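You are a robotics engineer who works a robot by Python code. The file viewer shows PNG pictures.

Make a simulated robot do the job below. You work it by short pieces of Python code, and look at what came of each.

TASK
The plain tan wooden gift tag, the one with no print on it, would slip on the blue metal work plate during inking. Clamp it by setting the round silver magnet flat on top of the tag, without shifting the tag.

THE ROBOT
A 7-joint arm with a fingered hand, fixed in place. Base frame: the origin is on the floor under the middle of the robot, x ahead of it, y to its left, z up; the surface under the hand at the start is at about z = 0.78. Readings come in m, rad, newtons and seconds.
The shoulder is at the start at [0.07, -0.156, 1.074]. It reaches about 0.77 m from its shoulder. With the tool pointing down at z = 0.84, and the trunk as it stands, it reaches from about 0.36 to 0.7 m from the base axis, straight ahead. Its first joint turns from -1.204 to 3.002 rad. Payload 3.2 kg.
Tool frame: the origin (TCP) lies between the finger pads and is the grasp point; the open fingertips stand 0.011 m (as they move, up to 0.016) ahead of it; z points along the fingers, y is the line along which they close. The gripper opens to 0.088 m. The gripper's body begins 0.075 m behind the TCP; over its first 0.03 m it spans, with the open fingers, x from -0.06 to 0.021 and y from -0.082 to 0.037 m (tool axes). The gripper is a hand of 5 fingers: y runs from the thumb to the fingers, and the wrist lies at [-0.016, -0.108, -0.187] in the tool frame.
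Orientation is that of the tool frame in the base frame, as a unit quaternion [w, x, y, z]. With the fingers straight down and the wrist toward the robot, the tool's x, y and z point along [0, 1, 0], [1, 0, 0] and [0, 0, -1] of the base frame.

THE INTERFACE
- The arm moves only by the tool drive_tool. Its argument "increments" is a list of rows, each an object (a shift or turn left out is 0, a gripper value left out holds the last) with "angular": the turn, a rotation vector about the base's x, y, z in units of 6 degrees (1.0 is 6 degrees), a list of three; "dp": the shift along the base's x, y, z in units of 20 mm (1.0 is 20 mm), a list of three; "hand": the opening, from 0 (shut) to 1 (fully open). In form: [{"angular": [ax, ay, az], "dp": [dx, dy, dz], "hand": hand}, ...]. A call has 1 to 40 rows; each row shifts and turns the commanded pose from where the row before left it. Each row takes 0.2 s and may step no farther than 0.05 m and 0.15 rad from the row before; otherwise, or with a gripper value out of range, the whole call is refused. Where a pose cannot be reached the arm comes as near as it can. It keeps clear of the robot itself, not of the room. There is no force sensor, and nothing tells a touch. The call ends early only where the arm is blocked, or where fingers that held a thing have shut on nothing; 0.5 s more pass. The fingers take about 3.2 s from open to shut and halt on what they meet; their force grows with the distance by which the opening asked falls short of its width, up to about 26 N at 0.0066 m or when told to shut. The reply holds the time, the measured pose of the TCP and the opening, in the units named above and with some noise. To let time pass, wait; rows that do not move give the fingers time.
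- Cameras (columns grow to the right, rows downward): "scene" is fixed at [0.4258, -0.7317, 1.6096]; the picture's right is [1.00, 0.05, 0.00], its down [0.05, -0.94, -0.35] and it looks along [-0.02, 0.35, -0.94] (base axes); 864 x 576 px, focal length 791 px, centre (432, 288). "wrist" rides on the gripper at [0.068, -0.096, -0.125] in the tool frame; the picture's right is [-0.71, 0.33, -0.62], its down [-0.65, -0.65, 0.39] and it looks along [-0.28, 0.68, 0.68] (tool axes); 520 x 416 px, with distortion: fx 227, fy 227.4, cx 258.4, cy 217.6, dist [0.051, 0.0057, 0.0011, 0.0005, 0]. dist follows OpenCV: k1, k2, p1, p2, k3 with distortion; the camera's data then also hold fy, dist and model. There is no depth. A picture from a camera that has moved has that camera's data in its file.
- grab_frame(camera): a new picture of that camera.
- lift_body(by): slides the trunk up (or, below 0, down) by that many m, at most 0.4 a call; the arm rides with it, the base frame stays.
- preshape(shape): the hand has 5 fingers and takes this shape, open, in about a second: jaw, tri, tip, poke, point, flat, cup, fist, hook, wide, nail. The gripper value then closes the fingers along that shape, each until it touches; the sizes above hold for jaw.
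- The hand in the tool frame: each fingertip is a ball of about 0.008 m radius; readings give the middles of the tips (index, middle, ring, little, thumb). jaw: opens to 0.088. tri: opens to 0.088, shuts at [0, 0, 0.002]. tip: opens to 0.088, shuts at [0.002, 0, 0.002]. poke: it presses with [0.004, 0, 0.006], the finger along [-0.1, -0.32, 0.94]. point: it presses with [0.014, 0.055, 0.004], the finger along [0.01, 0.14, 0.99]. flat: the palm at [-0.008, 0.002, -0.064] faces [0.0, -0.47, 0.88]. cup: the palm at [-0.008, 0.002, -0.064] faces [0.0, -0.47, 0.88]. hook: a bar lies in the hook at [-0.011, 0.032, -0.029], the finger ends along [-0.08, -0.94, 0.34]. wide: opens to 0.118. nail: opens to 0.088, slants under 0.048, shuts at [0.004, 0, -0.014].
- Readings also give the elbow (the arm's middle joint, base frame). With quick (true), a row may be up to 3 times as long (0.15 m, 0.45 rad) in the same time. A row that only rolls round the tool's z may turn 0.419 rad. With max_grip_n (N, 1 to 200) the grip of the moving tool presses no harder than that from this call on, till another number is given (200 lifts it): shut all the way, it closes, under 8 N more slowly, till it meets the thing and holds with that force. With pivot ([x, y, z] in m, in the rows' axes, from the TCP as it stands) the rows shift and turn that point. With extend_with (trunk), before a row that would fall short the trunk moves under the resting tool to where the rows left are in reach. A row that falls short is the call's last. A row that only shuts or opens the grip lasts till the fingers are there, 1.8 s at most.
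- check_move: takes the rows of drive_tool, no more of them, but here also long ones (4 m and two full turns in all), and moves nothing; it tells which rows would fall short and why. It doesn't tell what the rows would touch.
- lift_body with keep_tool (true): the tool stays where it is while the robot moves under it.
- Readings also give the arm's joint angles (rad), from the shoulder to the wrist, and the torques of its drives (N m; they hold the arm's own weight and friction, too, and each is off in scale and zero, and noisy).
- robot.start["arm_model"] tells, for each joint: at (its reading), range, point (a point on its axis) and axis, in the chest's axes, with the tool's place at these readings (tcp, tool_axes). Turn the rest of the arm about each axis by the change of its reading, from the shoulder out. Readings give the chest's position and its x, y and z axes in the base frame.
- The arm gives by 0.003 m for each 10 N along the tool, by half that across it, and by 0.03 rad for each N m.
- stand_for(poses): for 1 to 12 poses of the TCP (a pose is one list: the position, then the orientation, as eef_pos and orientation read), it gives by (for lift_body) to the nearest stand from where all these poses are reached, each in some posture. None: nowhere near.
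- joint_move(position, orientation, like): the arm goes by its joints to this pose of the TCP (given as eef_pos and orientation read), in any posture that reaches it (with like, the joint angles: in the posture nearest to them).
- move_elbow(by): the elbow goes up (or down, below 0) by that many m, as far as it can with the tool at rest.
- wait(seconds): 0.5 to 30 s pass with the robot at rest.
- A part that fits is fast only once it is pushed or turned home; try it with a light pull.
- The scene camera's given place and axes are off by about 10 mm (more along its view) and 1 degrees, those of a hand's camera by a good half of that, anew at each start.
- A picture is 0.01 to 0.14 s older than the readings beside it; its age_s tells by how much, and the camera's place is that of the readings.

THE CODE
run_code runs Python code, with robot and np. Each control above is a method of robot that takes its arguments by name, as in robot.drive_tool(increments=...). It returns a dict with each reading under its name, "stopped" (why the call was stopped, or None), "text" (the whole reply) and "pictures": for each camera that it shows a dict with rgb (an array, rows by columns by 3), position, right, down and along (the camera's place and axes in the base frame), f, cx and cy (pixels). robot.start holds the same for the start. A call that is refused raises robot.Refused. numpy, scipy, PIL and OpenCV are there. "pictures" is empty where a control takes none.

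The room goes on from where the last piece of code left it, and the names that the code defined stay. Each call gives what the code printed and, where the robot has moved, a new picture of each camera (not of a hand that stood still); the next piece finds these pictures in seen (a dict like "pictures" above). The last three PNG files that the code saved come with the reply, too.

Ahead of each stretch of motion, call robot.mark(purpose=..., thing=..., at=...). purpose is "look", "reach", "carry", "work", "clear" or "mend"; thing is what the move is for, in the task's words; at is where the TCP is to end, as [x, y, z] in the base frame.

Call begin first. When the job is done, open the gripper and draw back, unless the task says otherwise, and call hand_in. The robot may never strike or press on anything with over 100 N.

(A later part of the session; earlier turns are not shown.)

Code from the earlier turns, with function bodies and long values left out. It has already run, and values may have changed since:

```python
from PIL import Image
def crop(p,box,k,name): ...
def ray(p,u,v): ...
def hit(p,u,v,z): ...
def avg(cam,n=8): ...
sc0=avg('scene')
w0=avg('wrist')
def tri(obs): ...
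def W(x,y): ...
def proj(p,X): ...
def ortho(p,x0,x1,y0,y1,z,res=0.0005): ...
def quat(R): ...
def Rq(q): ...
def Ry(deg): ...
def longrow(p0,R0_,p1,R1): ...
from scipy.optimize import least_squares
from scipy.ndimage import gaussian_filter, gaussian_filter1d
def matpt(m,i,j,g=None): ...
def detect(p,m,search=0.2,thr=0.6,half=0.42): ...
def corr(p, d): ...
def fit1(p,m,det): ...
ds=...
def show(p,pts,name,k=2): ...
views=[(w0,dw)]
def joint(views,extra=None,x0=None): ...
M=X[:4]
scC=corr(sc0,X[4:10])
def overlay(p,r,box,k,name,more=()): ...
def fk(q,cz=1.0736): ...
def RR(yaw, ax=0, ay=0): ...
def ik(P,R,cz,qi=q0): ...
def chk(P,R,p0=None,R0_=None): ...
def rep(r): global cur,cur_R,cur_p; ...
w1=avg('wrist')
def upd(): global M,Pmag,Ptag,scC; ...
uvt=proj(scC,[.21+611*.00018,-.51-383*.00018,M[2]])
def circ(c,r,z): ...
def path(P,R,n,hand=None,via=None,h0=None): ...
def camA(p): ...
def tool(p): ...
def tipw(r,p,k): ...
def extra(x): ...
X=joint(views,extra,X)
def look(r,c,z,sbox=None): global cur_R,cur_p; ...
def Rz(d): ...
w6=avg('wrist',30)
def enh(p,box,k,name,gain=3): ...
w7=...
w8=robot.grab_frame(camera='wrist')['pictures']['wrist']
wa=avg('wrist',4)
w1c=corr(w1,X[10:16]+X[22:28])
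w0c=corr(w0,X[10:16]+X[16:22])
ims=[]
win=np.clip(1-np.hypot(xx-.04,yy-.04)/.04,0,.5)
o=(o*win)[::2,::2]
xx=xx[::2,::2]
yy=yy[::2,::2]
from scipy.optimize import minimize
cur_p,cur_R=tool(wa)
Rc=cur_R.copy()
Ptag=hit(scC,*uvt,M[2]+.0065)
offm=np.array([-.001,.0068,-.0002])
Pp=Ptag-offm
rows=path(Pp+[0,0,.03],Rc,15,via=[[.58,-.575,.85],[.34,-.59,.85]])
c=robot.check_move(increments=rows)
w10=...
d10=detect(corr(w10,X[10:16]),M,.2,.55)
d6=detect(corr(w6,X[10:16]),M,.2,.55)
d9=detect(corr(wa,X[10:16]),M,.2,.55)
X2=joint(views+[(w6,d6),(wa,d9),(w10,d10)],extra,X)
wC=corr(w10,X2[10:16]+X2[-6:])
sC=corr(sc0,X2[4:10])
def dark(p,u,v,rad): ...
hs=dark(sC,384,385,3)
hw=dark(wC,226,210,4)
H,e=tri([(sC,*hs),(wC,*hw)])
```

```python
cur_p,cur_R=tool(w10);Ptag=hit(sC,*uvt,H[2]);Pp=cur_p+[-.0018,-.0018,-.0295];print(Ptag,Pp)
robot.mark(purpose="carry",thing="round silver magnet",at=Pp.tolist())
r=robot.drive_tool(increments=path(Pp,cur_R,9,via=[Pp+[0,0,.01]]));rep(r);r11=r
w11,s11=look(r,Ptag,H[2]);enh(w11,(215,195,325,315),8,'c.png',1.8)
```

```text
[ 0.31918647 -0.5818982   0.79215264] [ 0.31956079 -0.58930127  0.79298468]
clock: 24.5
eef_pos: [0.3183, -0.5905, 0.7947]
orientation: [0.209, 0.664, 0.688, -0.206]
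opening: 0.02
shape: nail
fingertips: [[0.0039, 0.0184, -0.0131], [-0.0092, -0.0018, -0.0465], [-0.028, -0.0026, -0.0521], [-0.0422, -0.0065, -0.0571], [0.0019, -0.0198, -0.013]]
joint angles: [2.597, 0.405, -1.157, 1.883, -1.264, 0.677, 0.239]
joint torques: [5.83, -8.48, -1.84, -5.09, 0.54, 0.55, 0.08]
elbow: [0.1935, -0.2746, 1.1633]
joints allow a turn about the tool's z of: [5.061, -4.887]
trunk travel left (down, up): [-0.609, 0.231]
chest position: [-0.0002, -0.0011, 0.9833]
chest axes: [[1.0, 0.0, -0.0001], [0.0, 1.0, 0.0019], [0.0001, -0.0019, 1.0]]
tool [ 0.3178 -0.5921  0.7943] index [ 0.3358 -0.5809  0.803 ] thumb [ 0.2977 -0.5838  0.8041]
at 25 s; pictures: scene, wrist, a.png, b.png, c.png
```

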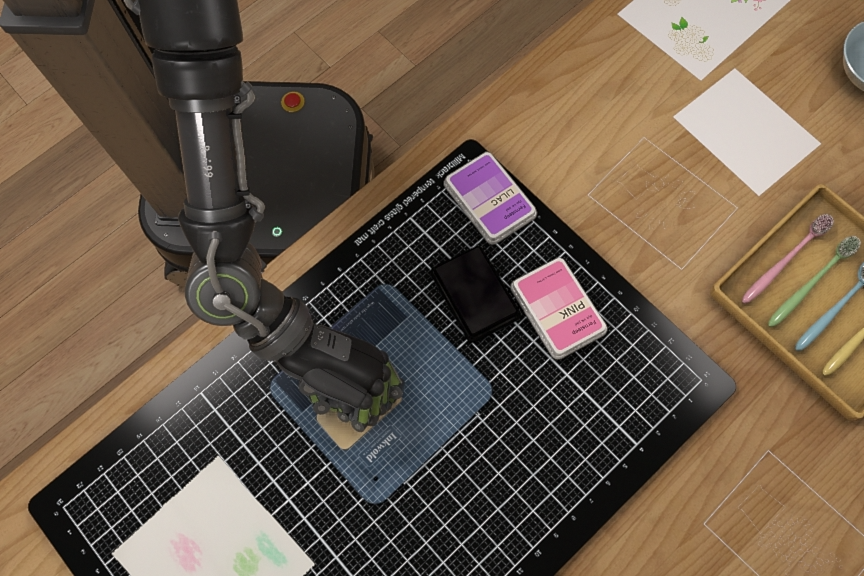

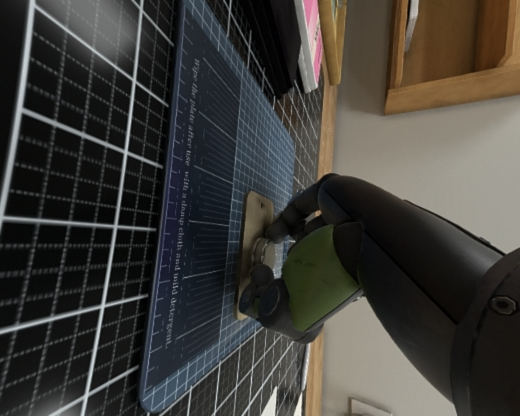

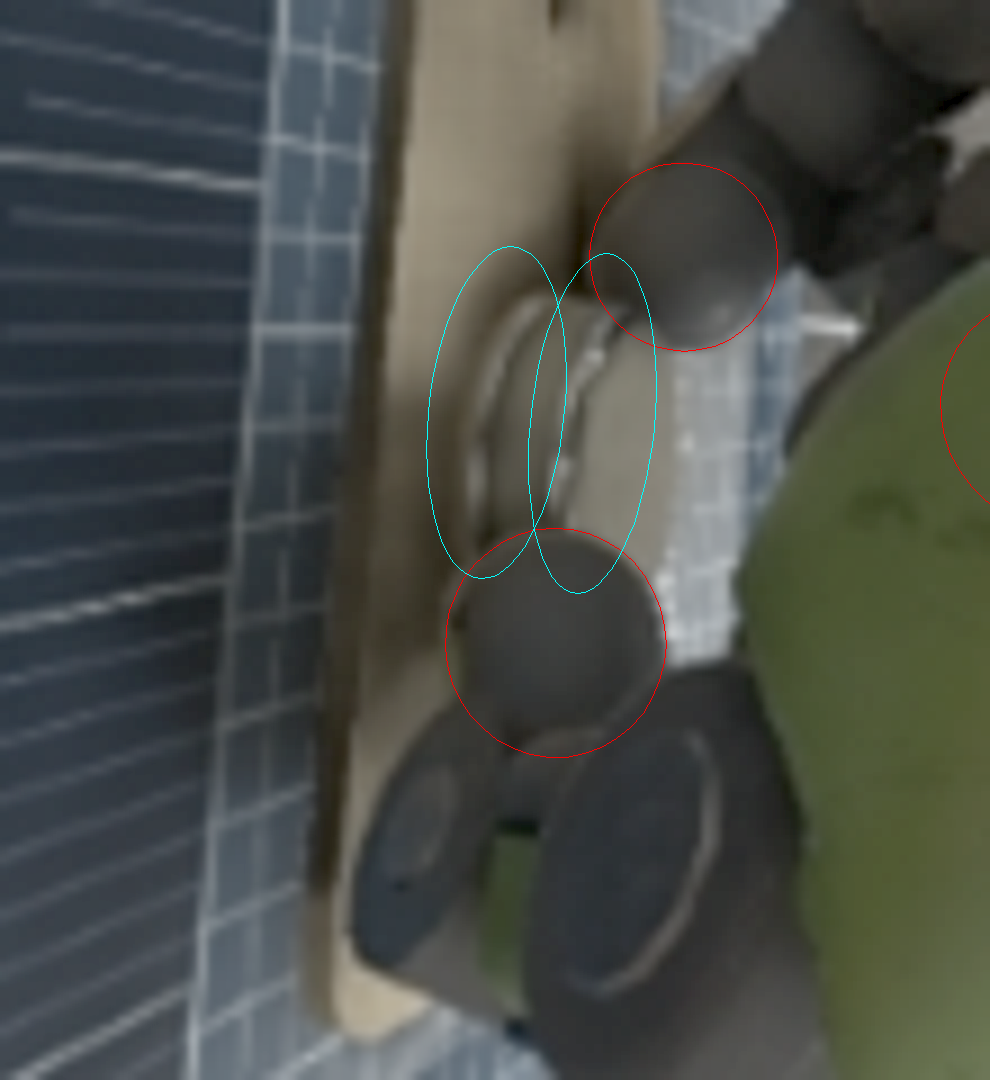

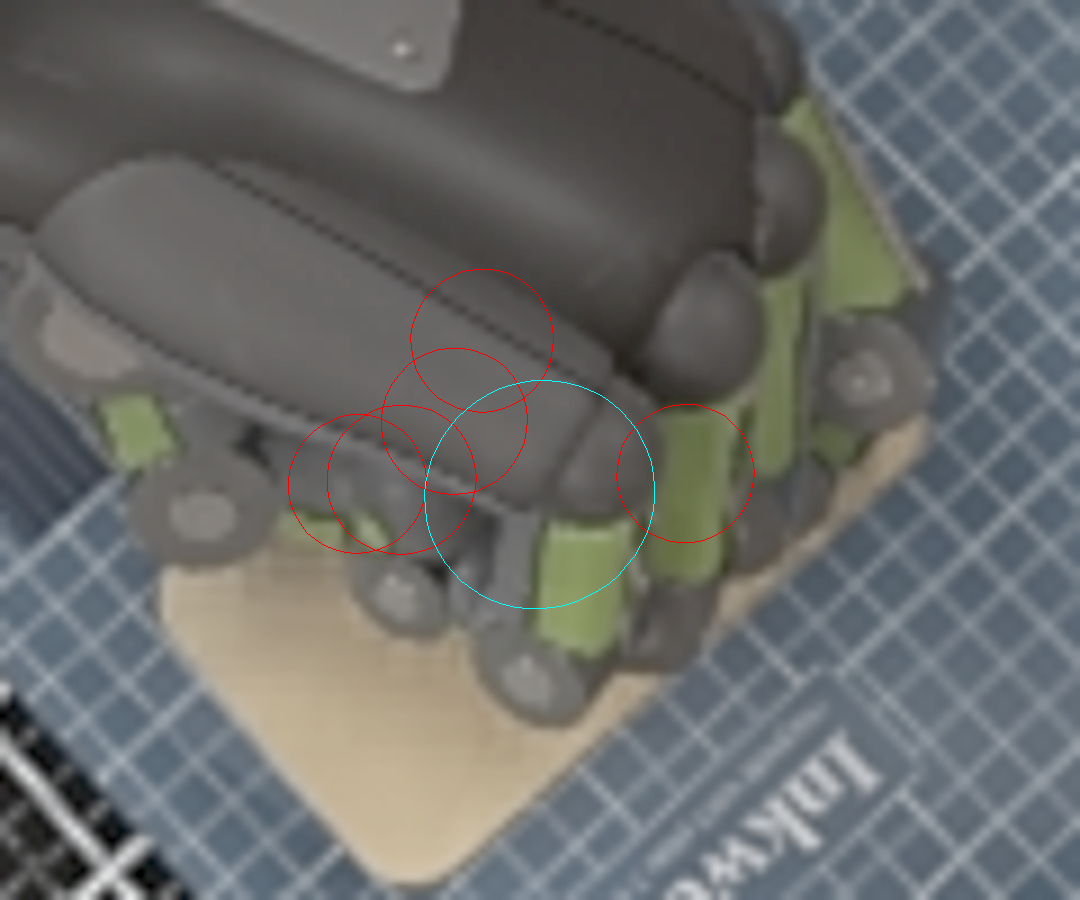

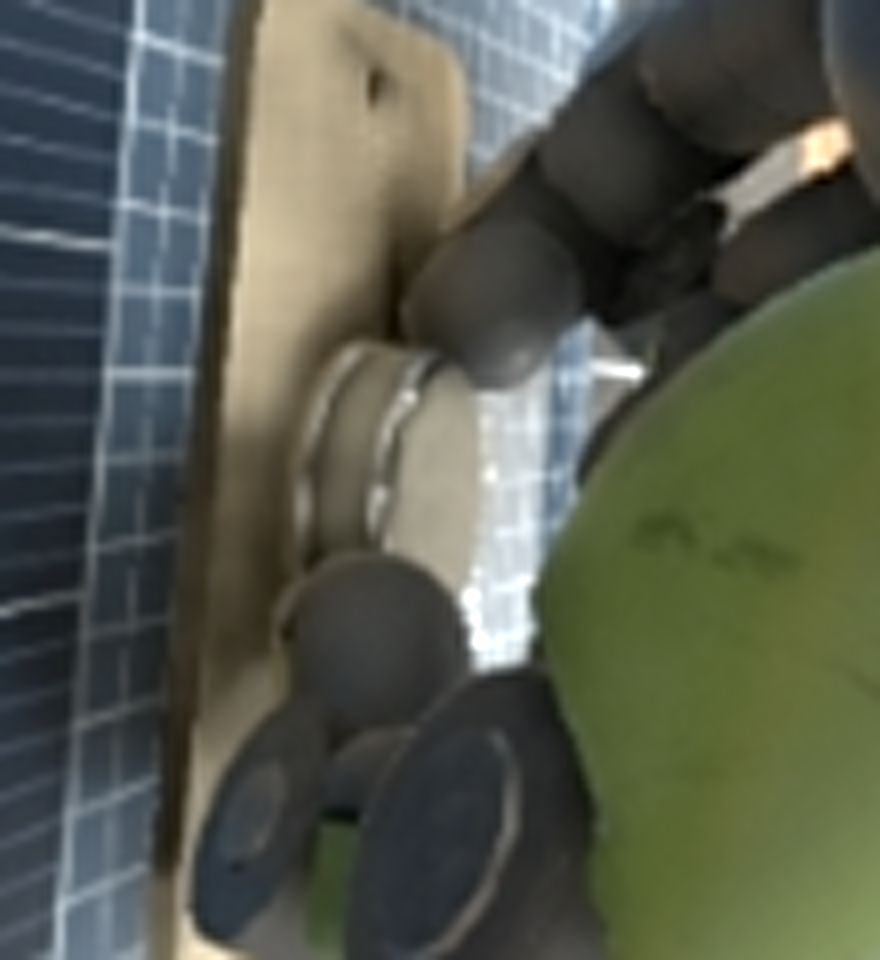

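```python
M2=X2[:4]
def truecam(w):
    p=corr(w,X2[10:16]);dd=detect(p,M2,.16,.5,half=.25)
    f=lambda d:np.r_[((proj(corr(p,d),matpt(M2,dd[:,0],dd[:,1]))-dd[:,2:4])/.3).ravel(),d/np.array([.0012]*3+[.002]*3)]
    rr=least_squares(f,np.zeros(6),loss='soft_l1',x_scale=.01);q=corr(p,rr.x)
    # tool point fixed to the true camera
    pl=camA(p).T@(tool(w)[0]+tool(w)[1]@np.array([.003,-.001,-.010])-p['position'])
    P=q['position']+camA(q)@pl;print(len(dd),rr.x.round(4),round(rr.cost,1),P.round(4));return q,P
for w in (w7,w8,wa,w10,w11): q,P=truecam(w)
print('mat',M2[2],'tag',H[2]);print(proj(q,H),dark(w11,261,205,3))
```

```text
10 [-0.0005 -0.0007 -0.001   0.0001  0.0002  0.    ] 2.6 [ 0.623  -0.553   0.7925]
9 [ 0.0003 -0.0004  0.0005  0.0002  0.0003 -0.0007] 1.2 [ 0.6239 -0.551   0.7926]
16 [-0.0002  0.0003  0.0008  0.      0.0003 -0.0004] 2.5 [ 0.6219 -0.5529  0.8096]
65 [ 0.0007 -0.0001 -0.001  -0.0003  0.0007 -0.    ] 155.9 [ 0.3197 -0.5791  0.8302]
28 [-0.0013 -0.0015 -0.0001  0.0008  0.004   0.0042] 331.2 [ 0.3171 -0.5825  0.8003]
mat 0.7860732955971457 tag 0.7921526366474994
[259.83335672 205.71502563] (np.float64(261.511673151751), np.float64(204.9461738002594))
at 25 s; pictures: none, as the robot has not moved
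```

```python
def truecam2(w,huv):
    p=corr(w,X2[10:16]);dd=detect(p,M2,.16,.55,half=.3)
    ok=set((int(a),int(b)) for a,b in ds[:,:2]);dd=np.array([x for x in dd if (int(x[0]),int(x[1])) in ok])
    for it in range(3):
        f=lambda d:np.r_[((proj(corr(p,d),matpt(M2,dd[:,0],dd[:,1]))-dd[:,2:4])/.3).ravel(),(proj(corr(p,d),H)-huv)/.4,d/np.array([.0015]*3+[.002]*3)]
        rr=least_squares(f,np.zeros(6),loss='soft_l1',x_scale=.01);e=np.linalg.norm(rr.fun[:2*len(dd)].reshape(-1,2),axis=1)*.3;dd=dd[e<(1.5,.8,.8)[it]]
    q=corr(p,rr.x);pl=camA(p).T@(tool(w)[0]+tool(w)[1]@np.array([.003,-.001,-.010])-p['position'])
    P=q['position']+camA(q)@pl;print(len(dd),rr.x.round(4),round(rr.cost,1),P.round(4),'above tag',round(P[2]-H[2],4),proj(q,H)-huv);return q
truecam2(w10,np.array(hw));q=truecam2(w11,np.array([261.3,205.3]))
Image.fromarray(np.hstack([ortho(p,.265,.375,-.635,-.525,H[2],.0002) for p in (sC,q,corr(s11,X2[4:10]))])).save('a.png')
```

```text
41 [ 0.0008  0.0002 -0.001   0.0002  0.0005  0.0002] 10.5 [ 0.3196 -0.5792  0.8303] above tag 0.0381 [-0.00431581  0.14722269]
10 [-0.0015 -0.0018 -0.0003 -0.0002  0.0006 -0.0012] 3.6 [ 0.317  -0.5821  0.7997] above tag 0.0076 [-0.31190349  0.6523131 ]
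at 25 s; pictures: a.png
```

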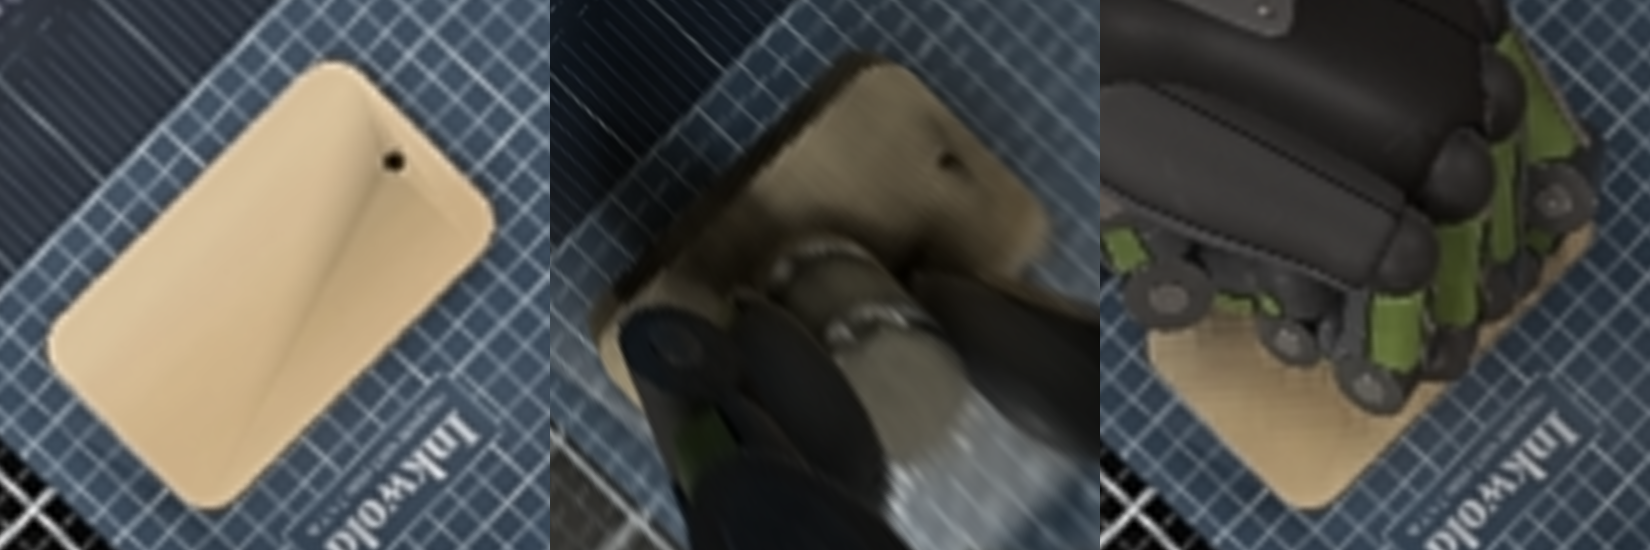

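```python
robot.mark(purpose="carry",thing="round silver magnet",at=(cur_p+[0,0,-.0007]).tolist())
r=robot.drive_tool(increments=[{'dp':[0,0,-.035]}]);print(r['eef_pos'],r['joint torques'],r['fingertips'])
robot.mark(purpose="clear",thing="round silver magnet",at=(cur_p+[0,0,.03]).tolist())
r=robot.drive_tool(increments=[{'hand':.036/.088}]);rep(r)
w12=robot.grab_frame(camera='wrist')['pictures']['wrist'];enh(w12,(215,195,325,315),8,'c.png',1.8)
if r['opening']>.031:
    r=robot.drive_tool(increments=[{'dp':[0,0,z]} for z in (.15,.35,.5,.5)]);rep(r)
    w13,s13=look(r,[.3168,-.584],H[2])
```

```text
[0.3183, -0.5905, 0.7947] [6.15, -8.48, -1.95, -4.96, 0.57, 0.58, 0.03] [[0.0039, 0.0184, -0.0131], [-0.0092, -0.0018, -0.0465], [-0.028, -0.0026, -0.0521], [-0.0422, -0.0065, -0.0571], [0.0019, -0.0198, -0.013]]
clock: 26.3
eef_pos: [0.3184, -0.5905, 0.7948]
orientation: [0.209, 0.664, 0.688, -0.206]
opening: 0.0359
shape: nail
fingertips: [[0.002, 0.0257, -0.0129], [-0.0105, -0.0007, -0.0408], [-0.0281, -0.0047, -0.0474], [-0.0417, -0.0065, -0.0535], [0.0017, -0.0274, -0.0136]]
joint angles: [2.597, 0.405, -1.157, 1.883, -1.264, 0.677, 0.241]
joint torques: [6.1, -8.56, -1.98, -4.73, 0.58, 0.57, 0.04]
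elbow: [0.1935, -0.2746, 1.1633]
joints allow a turn about the tool's z of: [5.061, -4.887]
trunk travel left (down, up): [-0.609, 0.231]
chest position: [-0.0001, -0.0011, 0.9833]
chest axes: [[1.0, 0.0, -0.0002], [0.0, 1.0, 0.002], [0.0002, -0.002, 1.0]]
clock: 27.5
eef_pos: [0.3188, -0.5897, 0.8247]
orientation: [0.209, 0.664, 0.688, -0.206]
opening: 0.0359
shape: nail
fingertips: [[0.002, 0.0257, -0.0129], [-0.0097, -0.0007, -0.0404], [-0.0283, -0.0047, -0.0478], [-0.0417, -0.0065, -0.0535], [0.0017, -0.0274, -0.0136]]
joint angles: [2.627, 0.328, -1.201, 1.888, -1.37, 0.691, 0.37]
joint torques: [5.75, -7.87, -2.12, -5.36, 0.56, 0.51, 0.13]
elbow: [0.1903, -0.2638, 1.1753]
joints allow a turn about the tool's z of: [1.571, -4.887]
trunk travel left (down, up): [-0.609, 0.231]
chest position: [-0.0002, -0.0009, 0.9833]
chest axes: [[1.0, 0.0, -0.0001], [0.0, 1.0, 0.0017], [0.0001, -0.0017, 1.0]]
tool [ 0.3185 -0.59    0.8249] index [ 0.3439 -0.5803  0.8345] thumb [ 0.2909 -0.5819  0.8353]
at 28 s; pictures: scene, wrist, c.png, a.png, b.png
```

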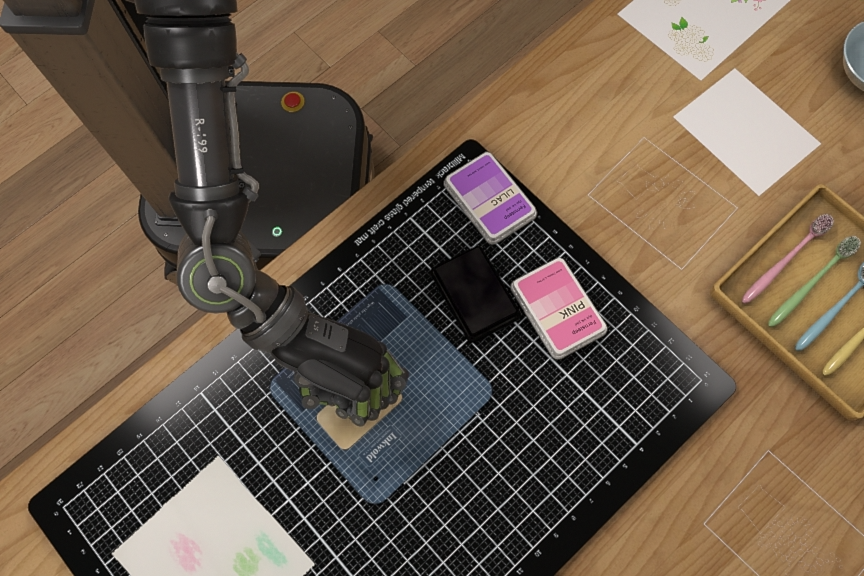

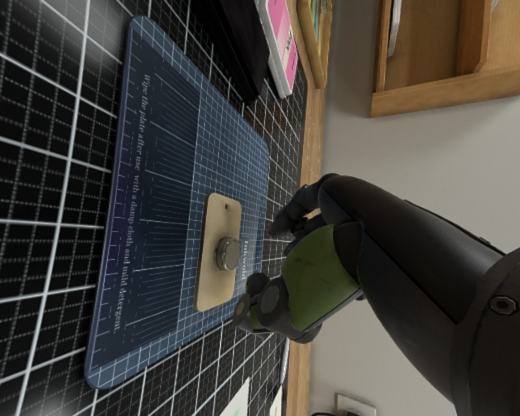

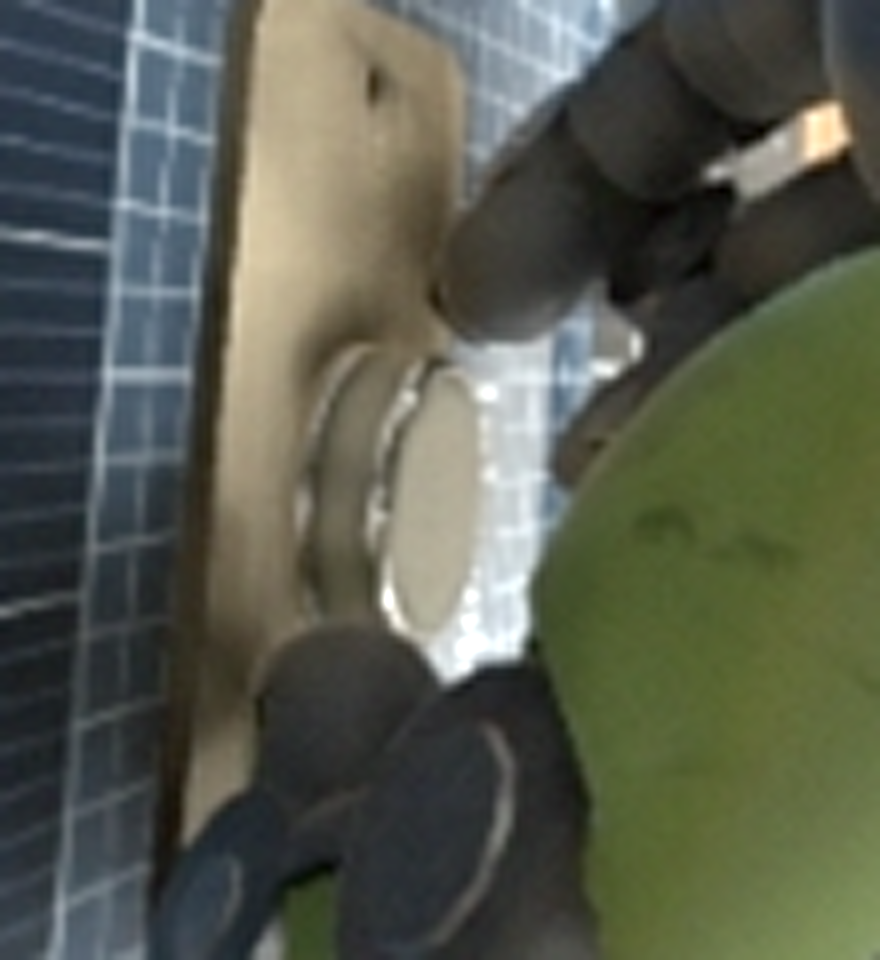

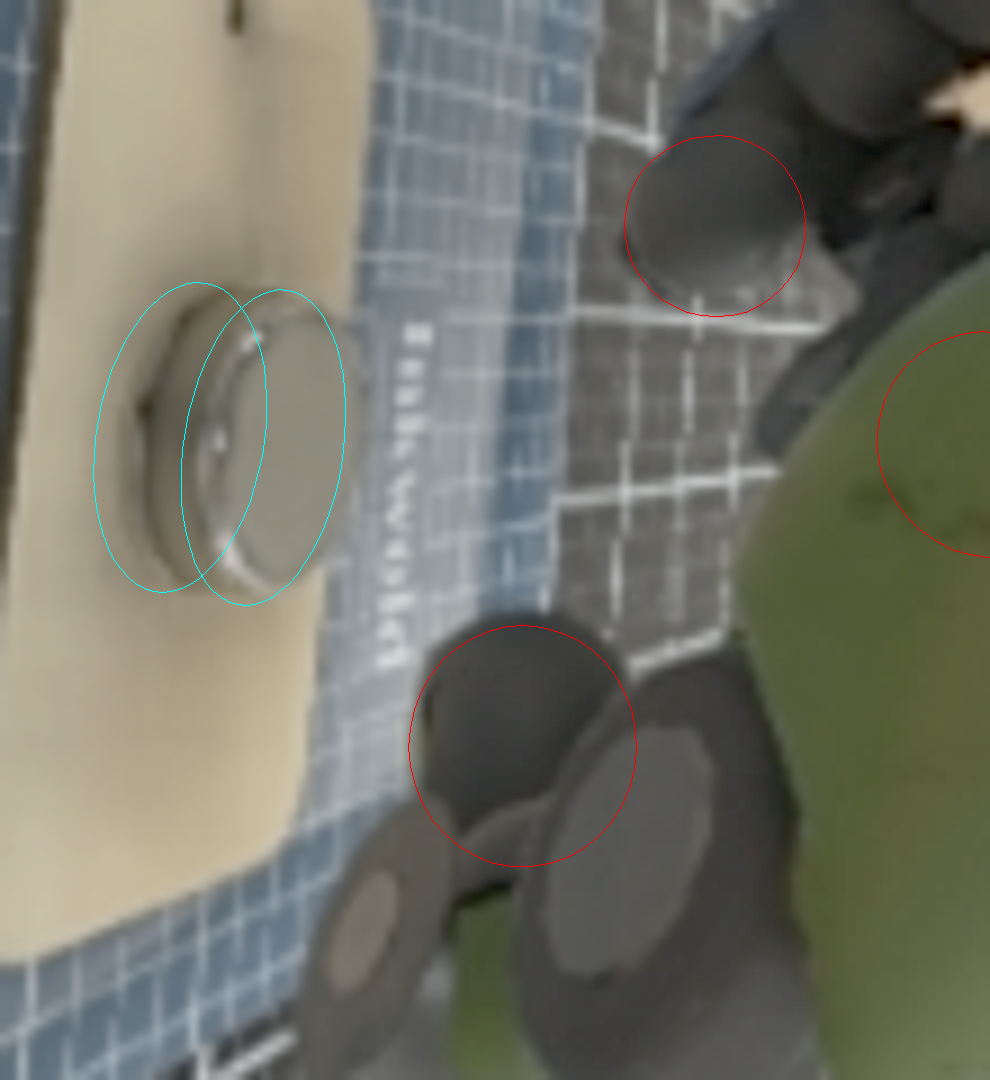

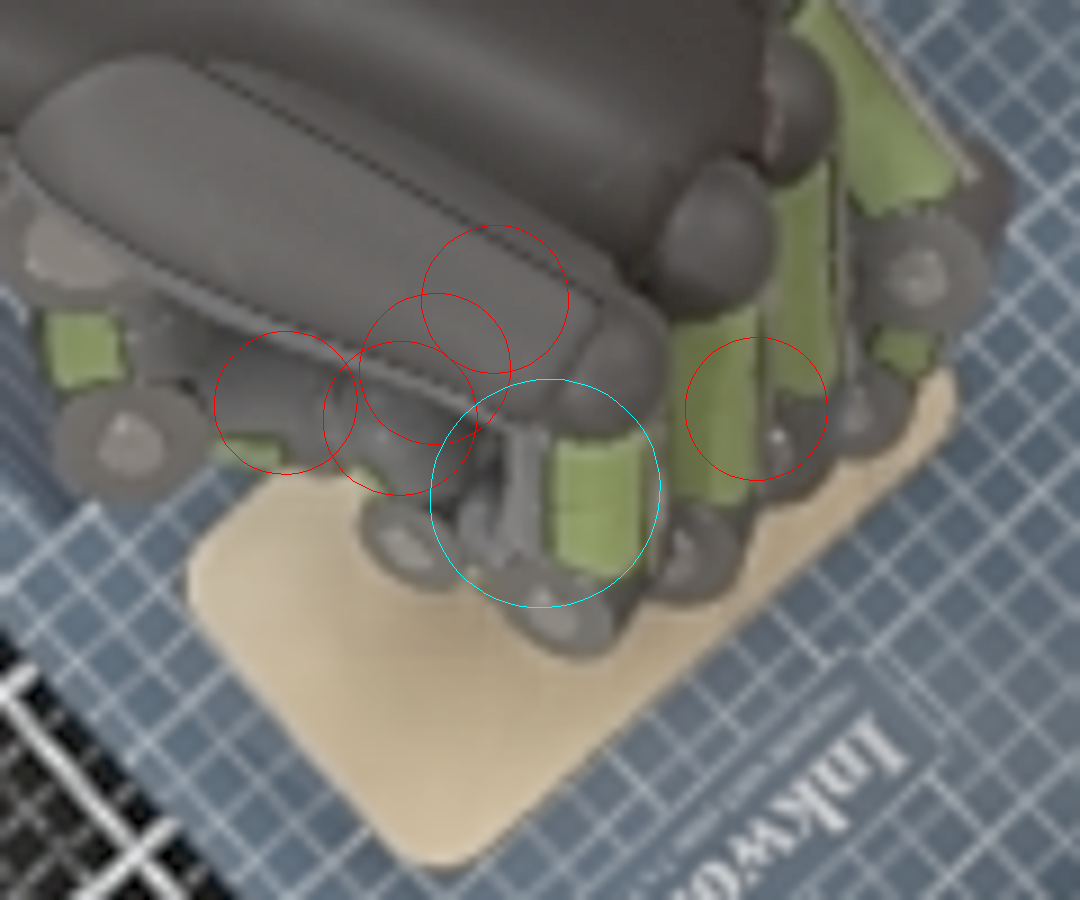

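```python
Pe=np.array([.36,-.47,.95]);rows=path(Pe,cur_R,10,hand=1.,via=[cur_p+[0,.01,.08]],h0=.41)
c=robot.check_move(increments=rows);print(c['text'])
if 'every row' in c['text']:
    robot.mark(purpose="clear",thing="round silver magnet",at=Pe.tolist())
    r=robot.drive_tool(increments=rows);rep(r)
sE=corr(avg('scene',10),X2[4:10])
Image.fromarray(np.hstack([ortho(p,.265,.375,-.635,-.525,H[2],.0002) for p in (sC,sE)])).save('a.png')
print('hole before/after',dark(sC,384,385,3),dark(sE,384,385,3))
Image.fromarray(np.clip(abs(sE['rgb']-sC['rgb'])*3,0,255).astype(np.uint8)).save('b.png')
```

```text
every row is in reach
fingertips at the last pose, as now bent (base frame): [[0.386, -0.459, 0.958], [0.358, -0.456, 0.988], [0.356, -0.466, 1.004], [0.353, -0.475, 1.016], [0.333, -0.461, 0.959]]
clock: 30.0
eef_pos: [0.3607, -0.4708, 0.9477]
orientation: [0.209, 0.664, 0.688, -0.206]
opening: 0.0827
shape: nail
fingertips: [[0.001, 0.0475, -0.0014], [-0.0097, -0.0007, -0.0404], [-0.0283, -0.0047, -0.0478], [-0.0417, -0.0065, -0.0535], [0.0003, -0.0534, 0.0016]]
joint angles: [2.665, -0.353, -1.225, 2.147, -1.653, 0.777, 0.974]
joint torques: [6.9, -2.93, -3.77, -6.08, 0.63, -0.11, 0.02]
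elbow: [0.191, -0.0961, 1.1929]
joints allow a turn about the tool's z of: [0.0, -3.142]
trunk travel left (down, up): [-0.609, 0.231]
chest position: [0.0002, -0.0012, 0.9834]
chest axes: [[1.0, 0.0, -0.0002], [0.0, 1.0, 0.0014], [0.0002, -0.0014, 1.0]]
hole before/after (np.float64(383.58851892691195), np.float64(384.9241871848967)) (np.float64(383.6113413264085), np.float64(384.94368012965725))
at 30 s; pictures: scene, wrist, a.png, b.png
```

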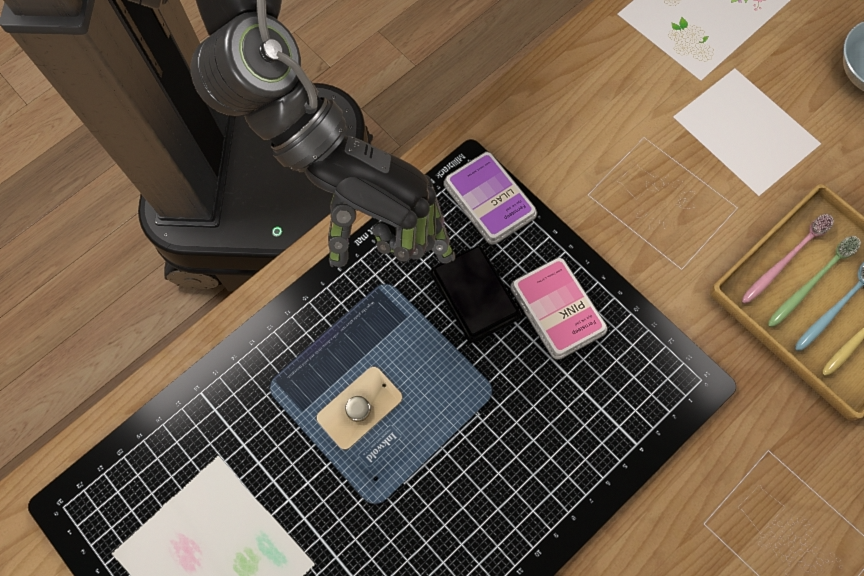

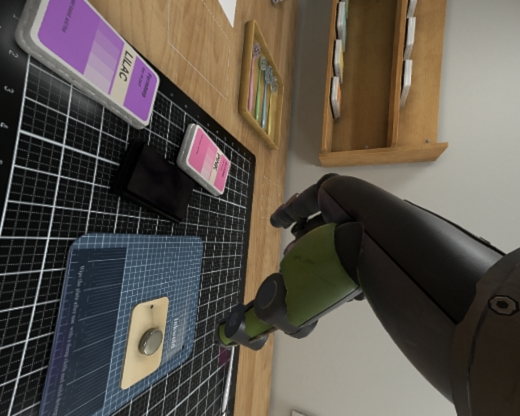

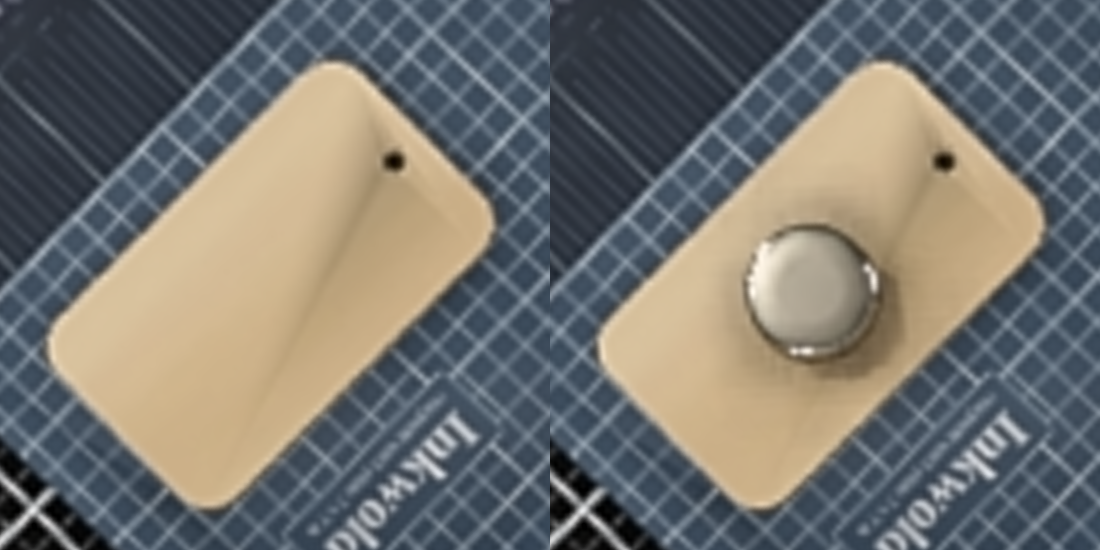

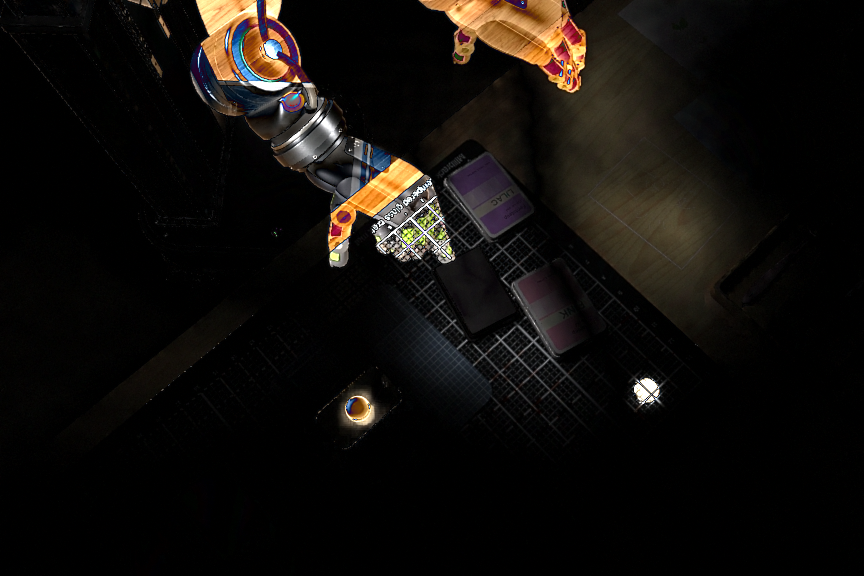

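Request:
hand_in()

```text
Handed in.
```

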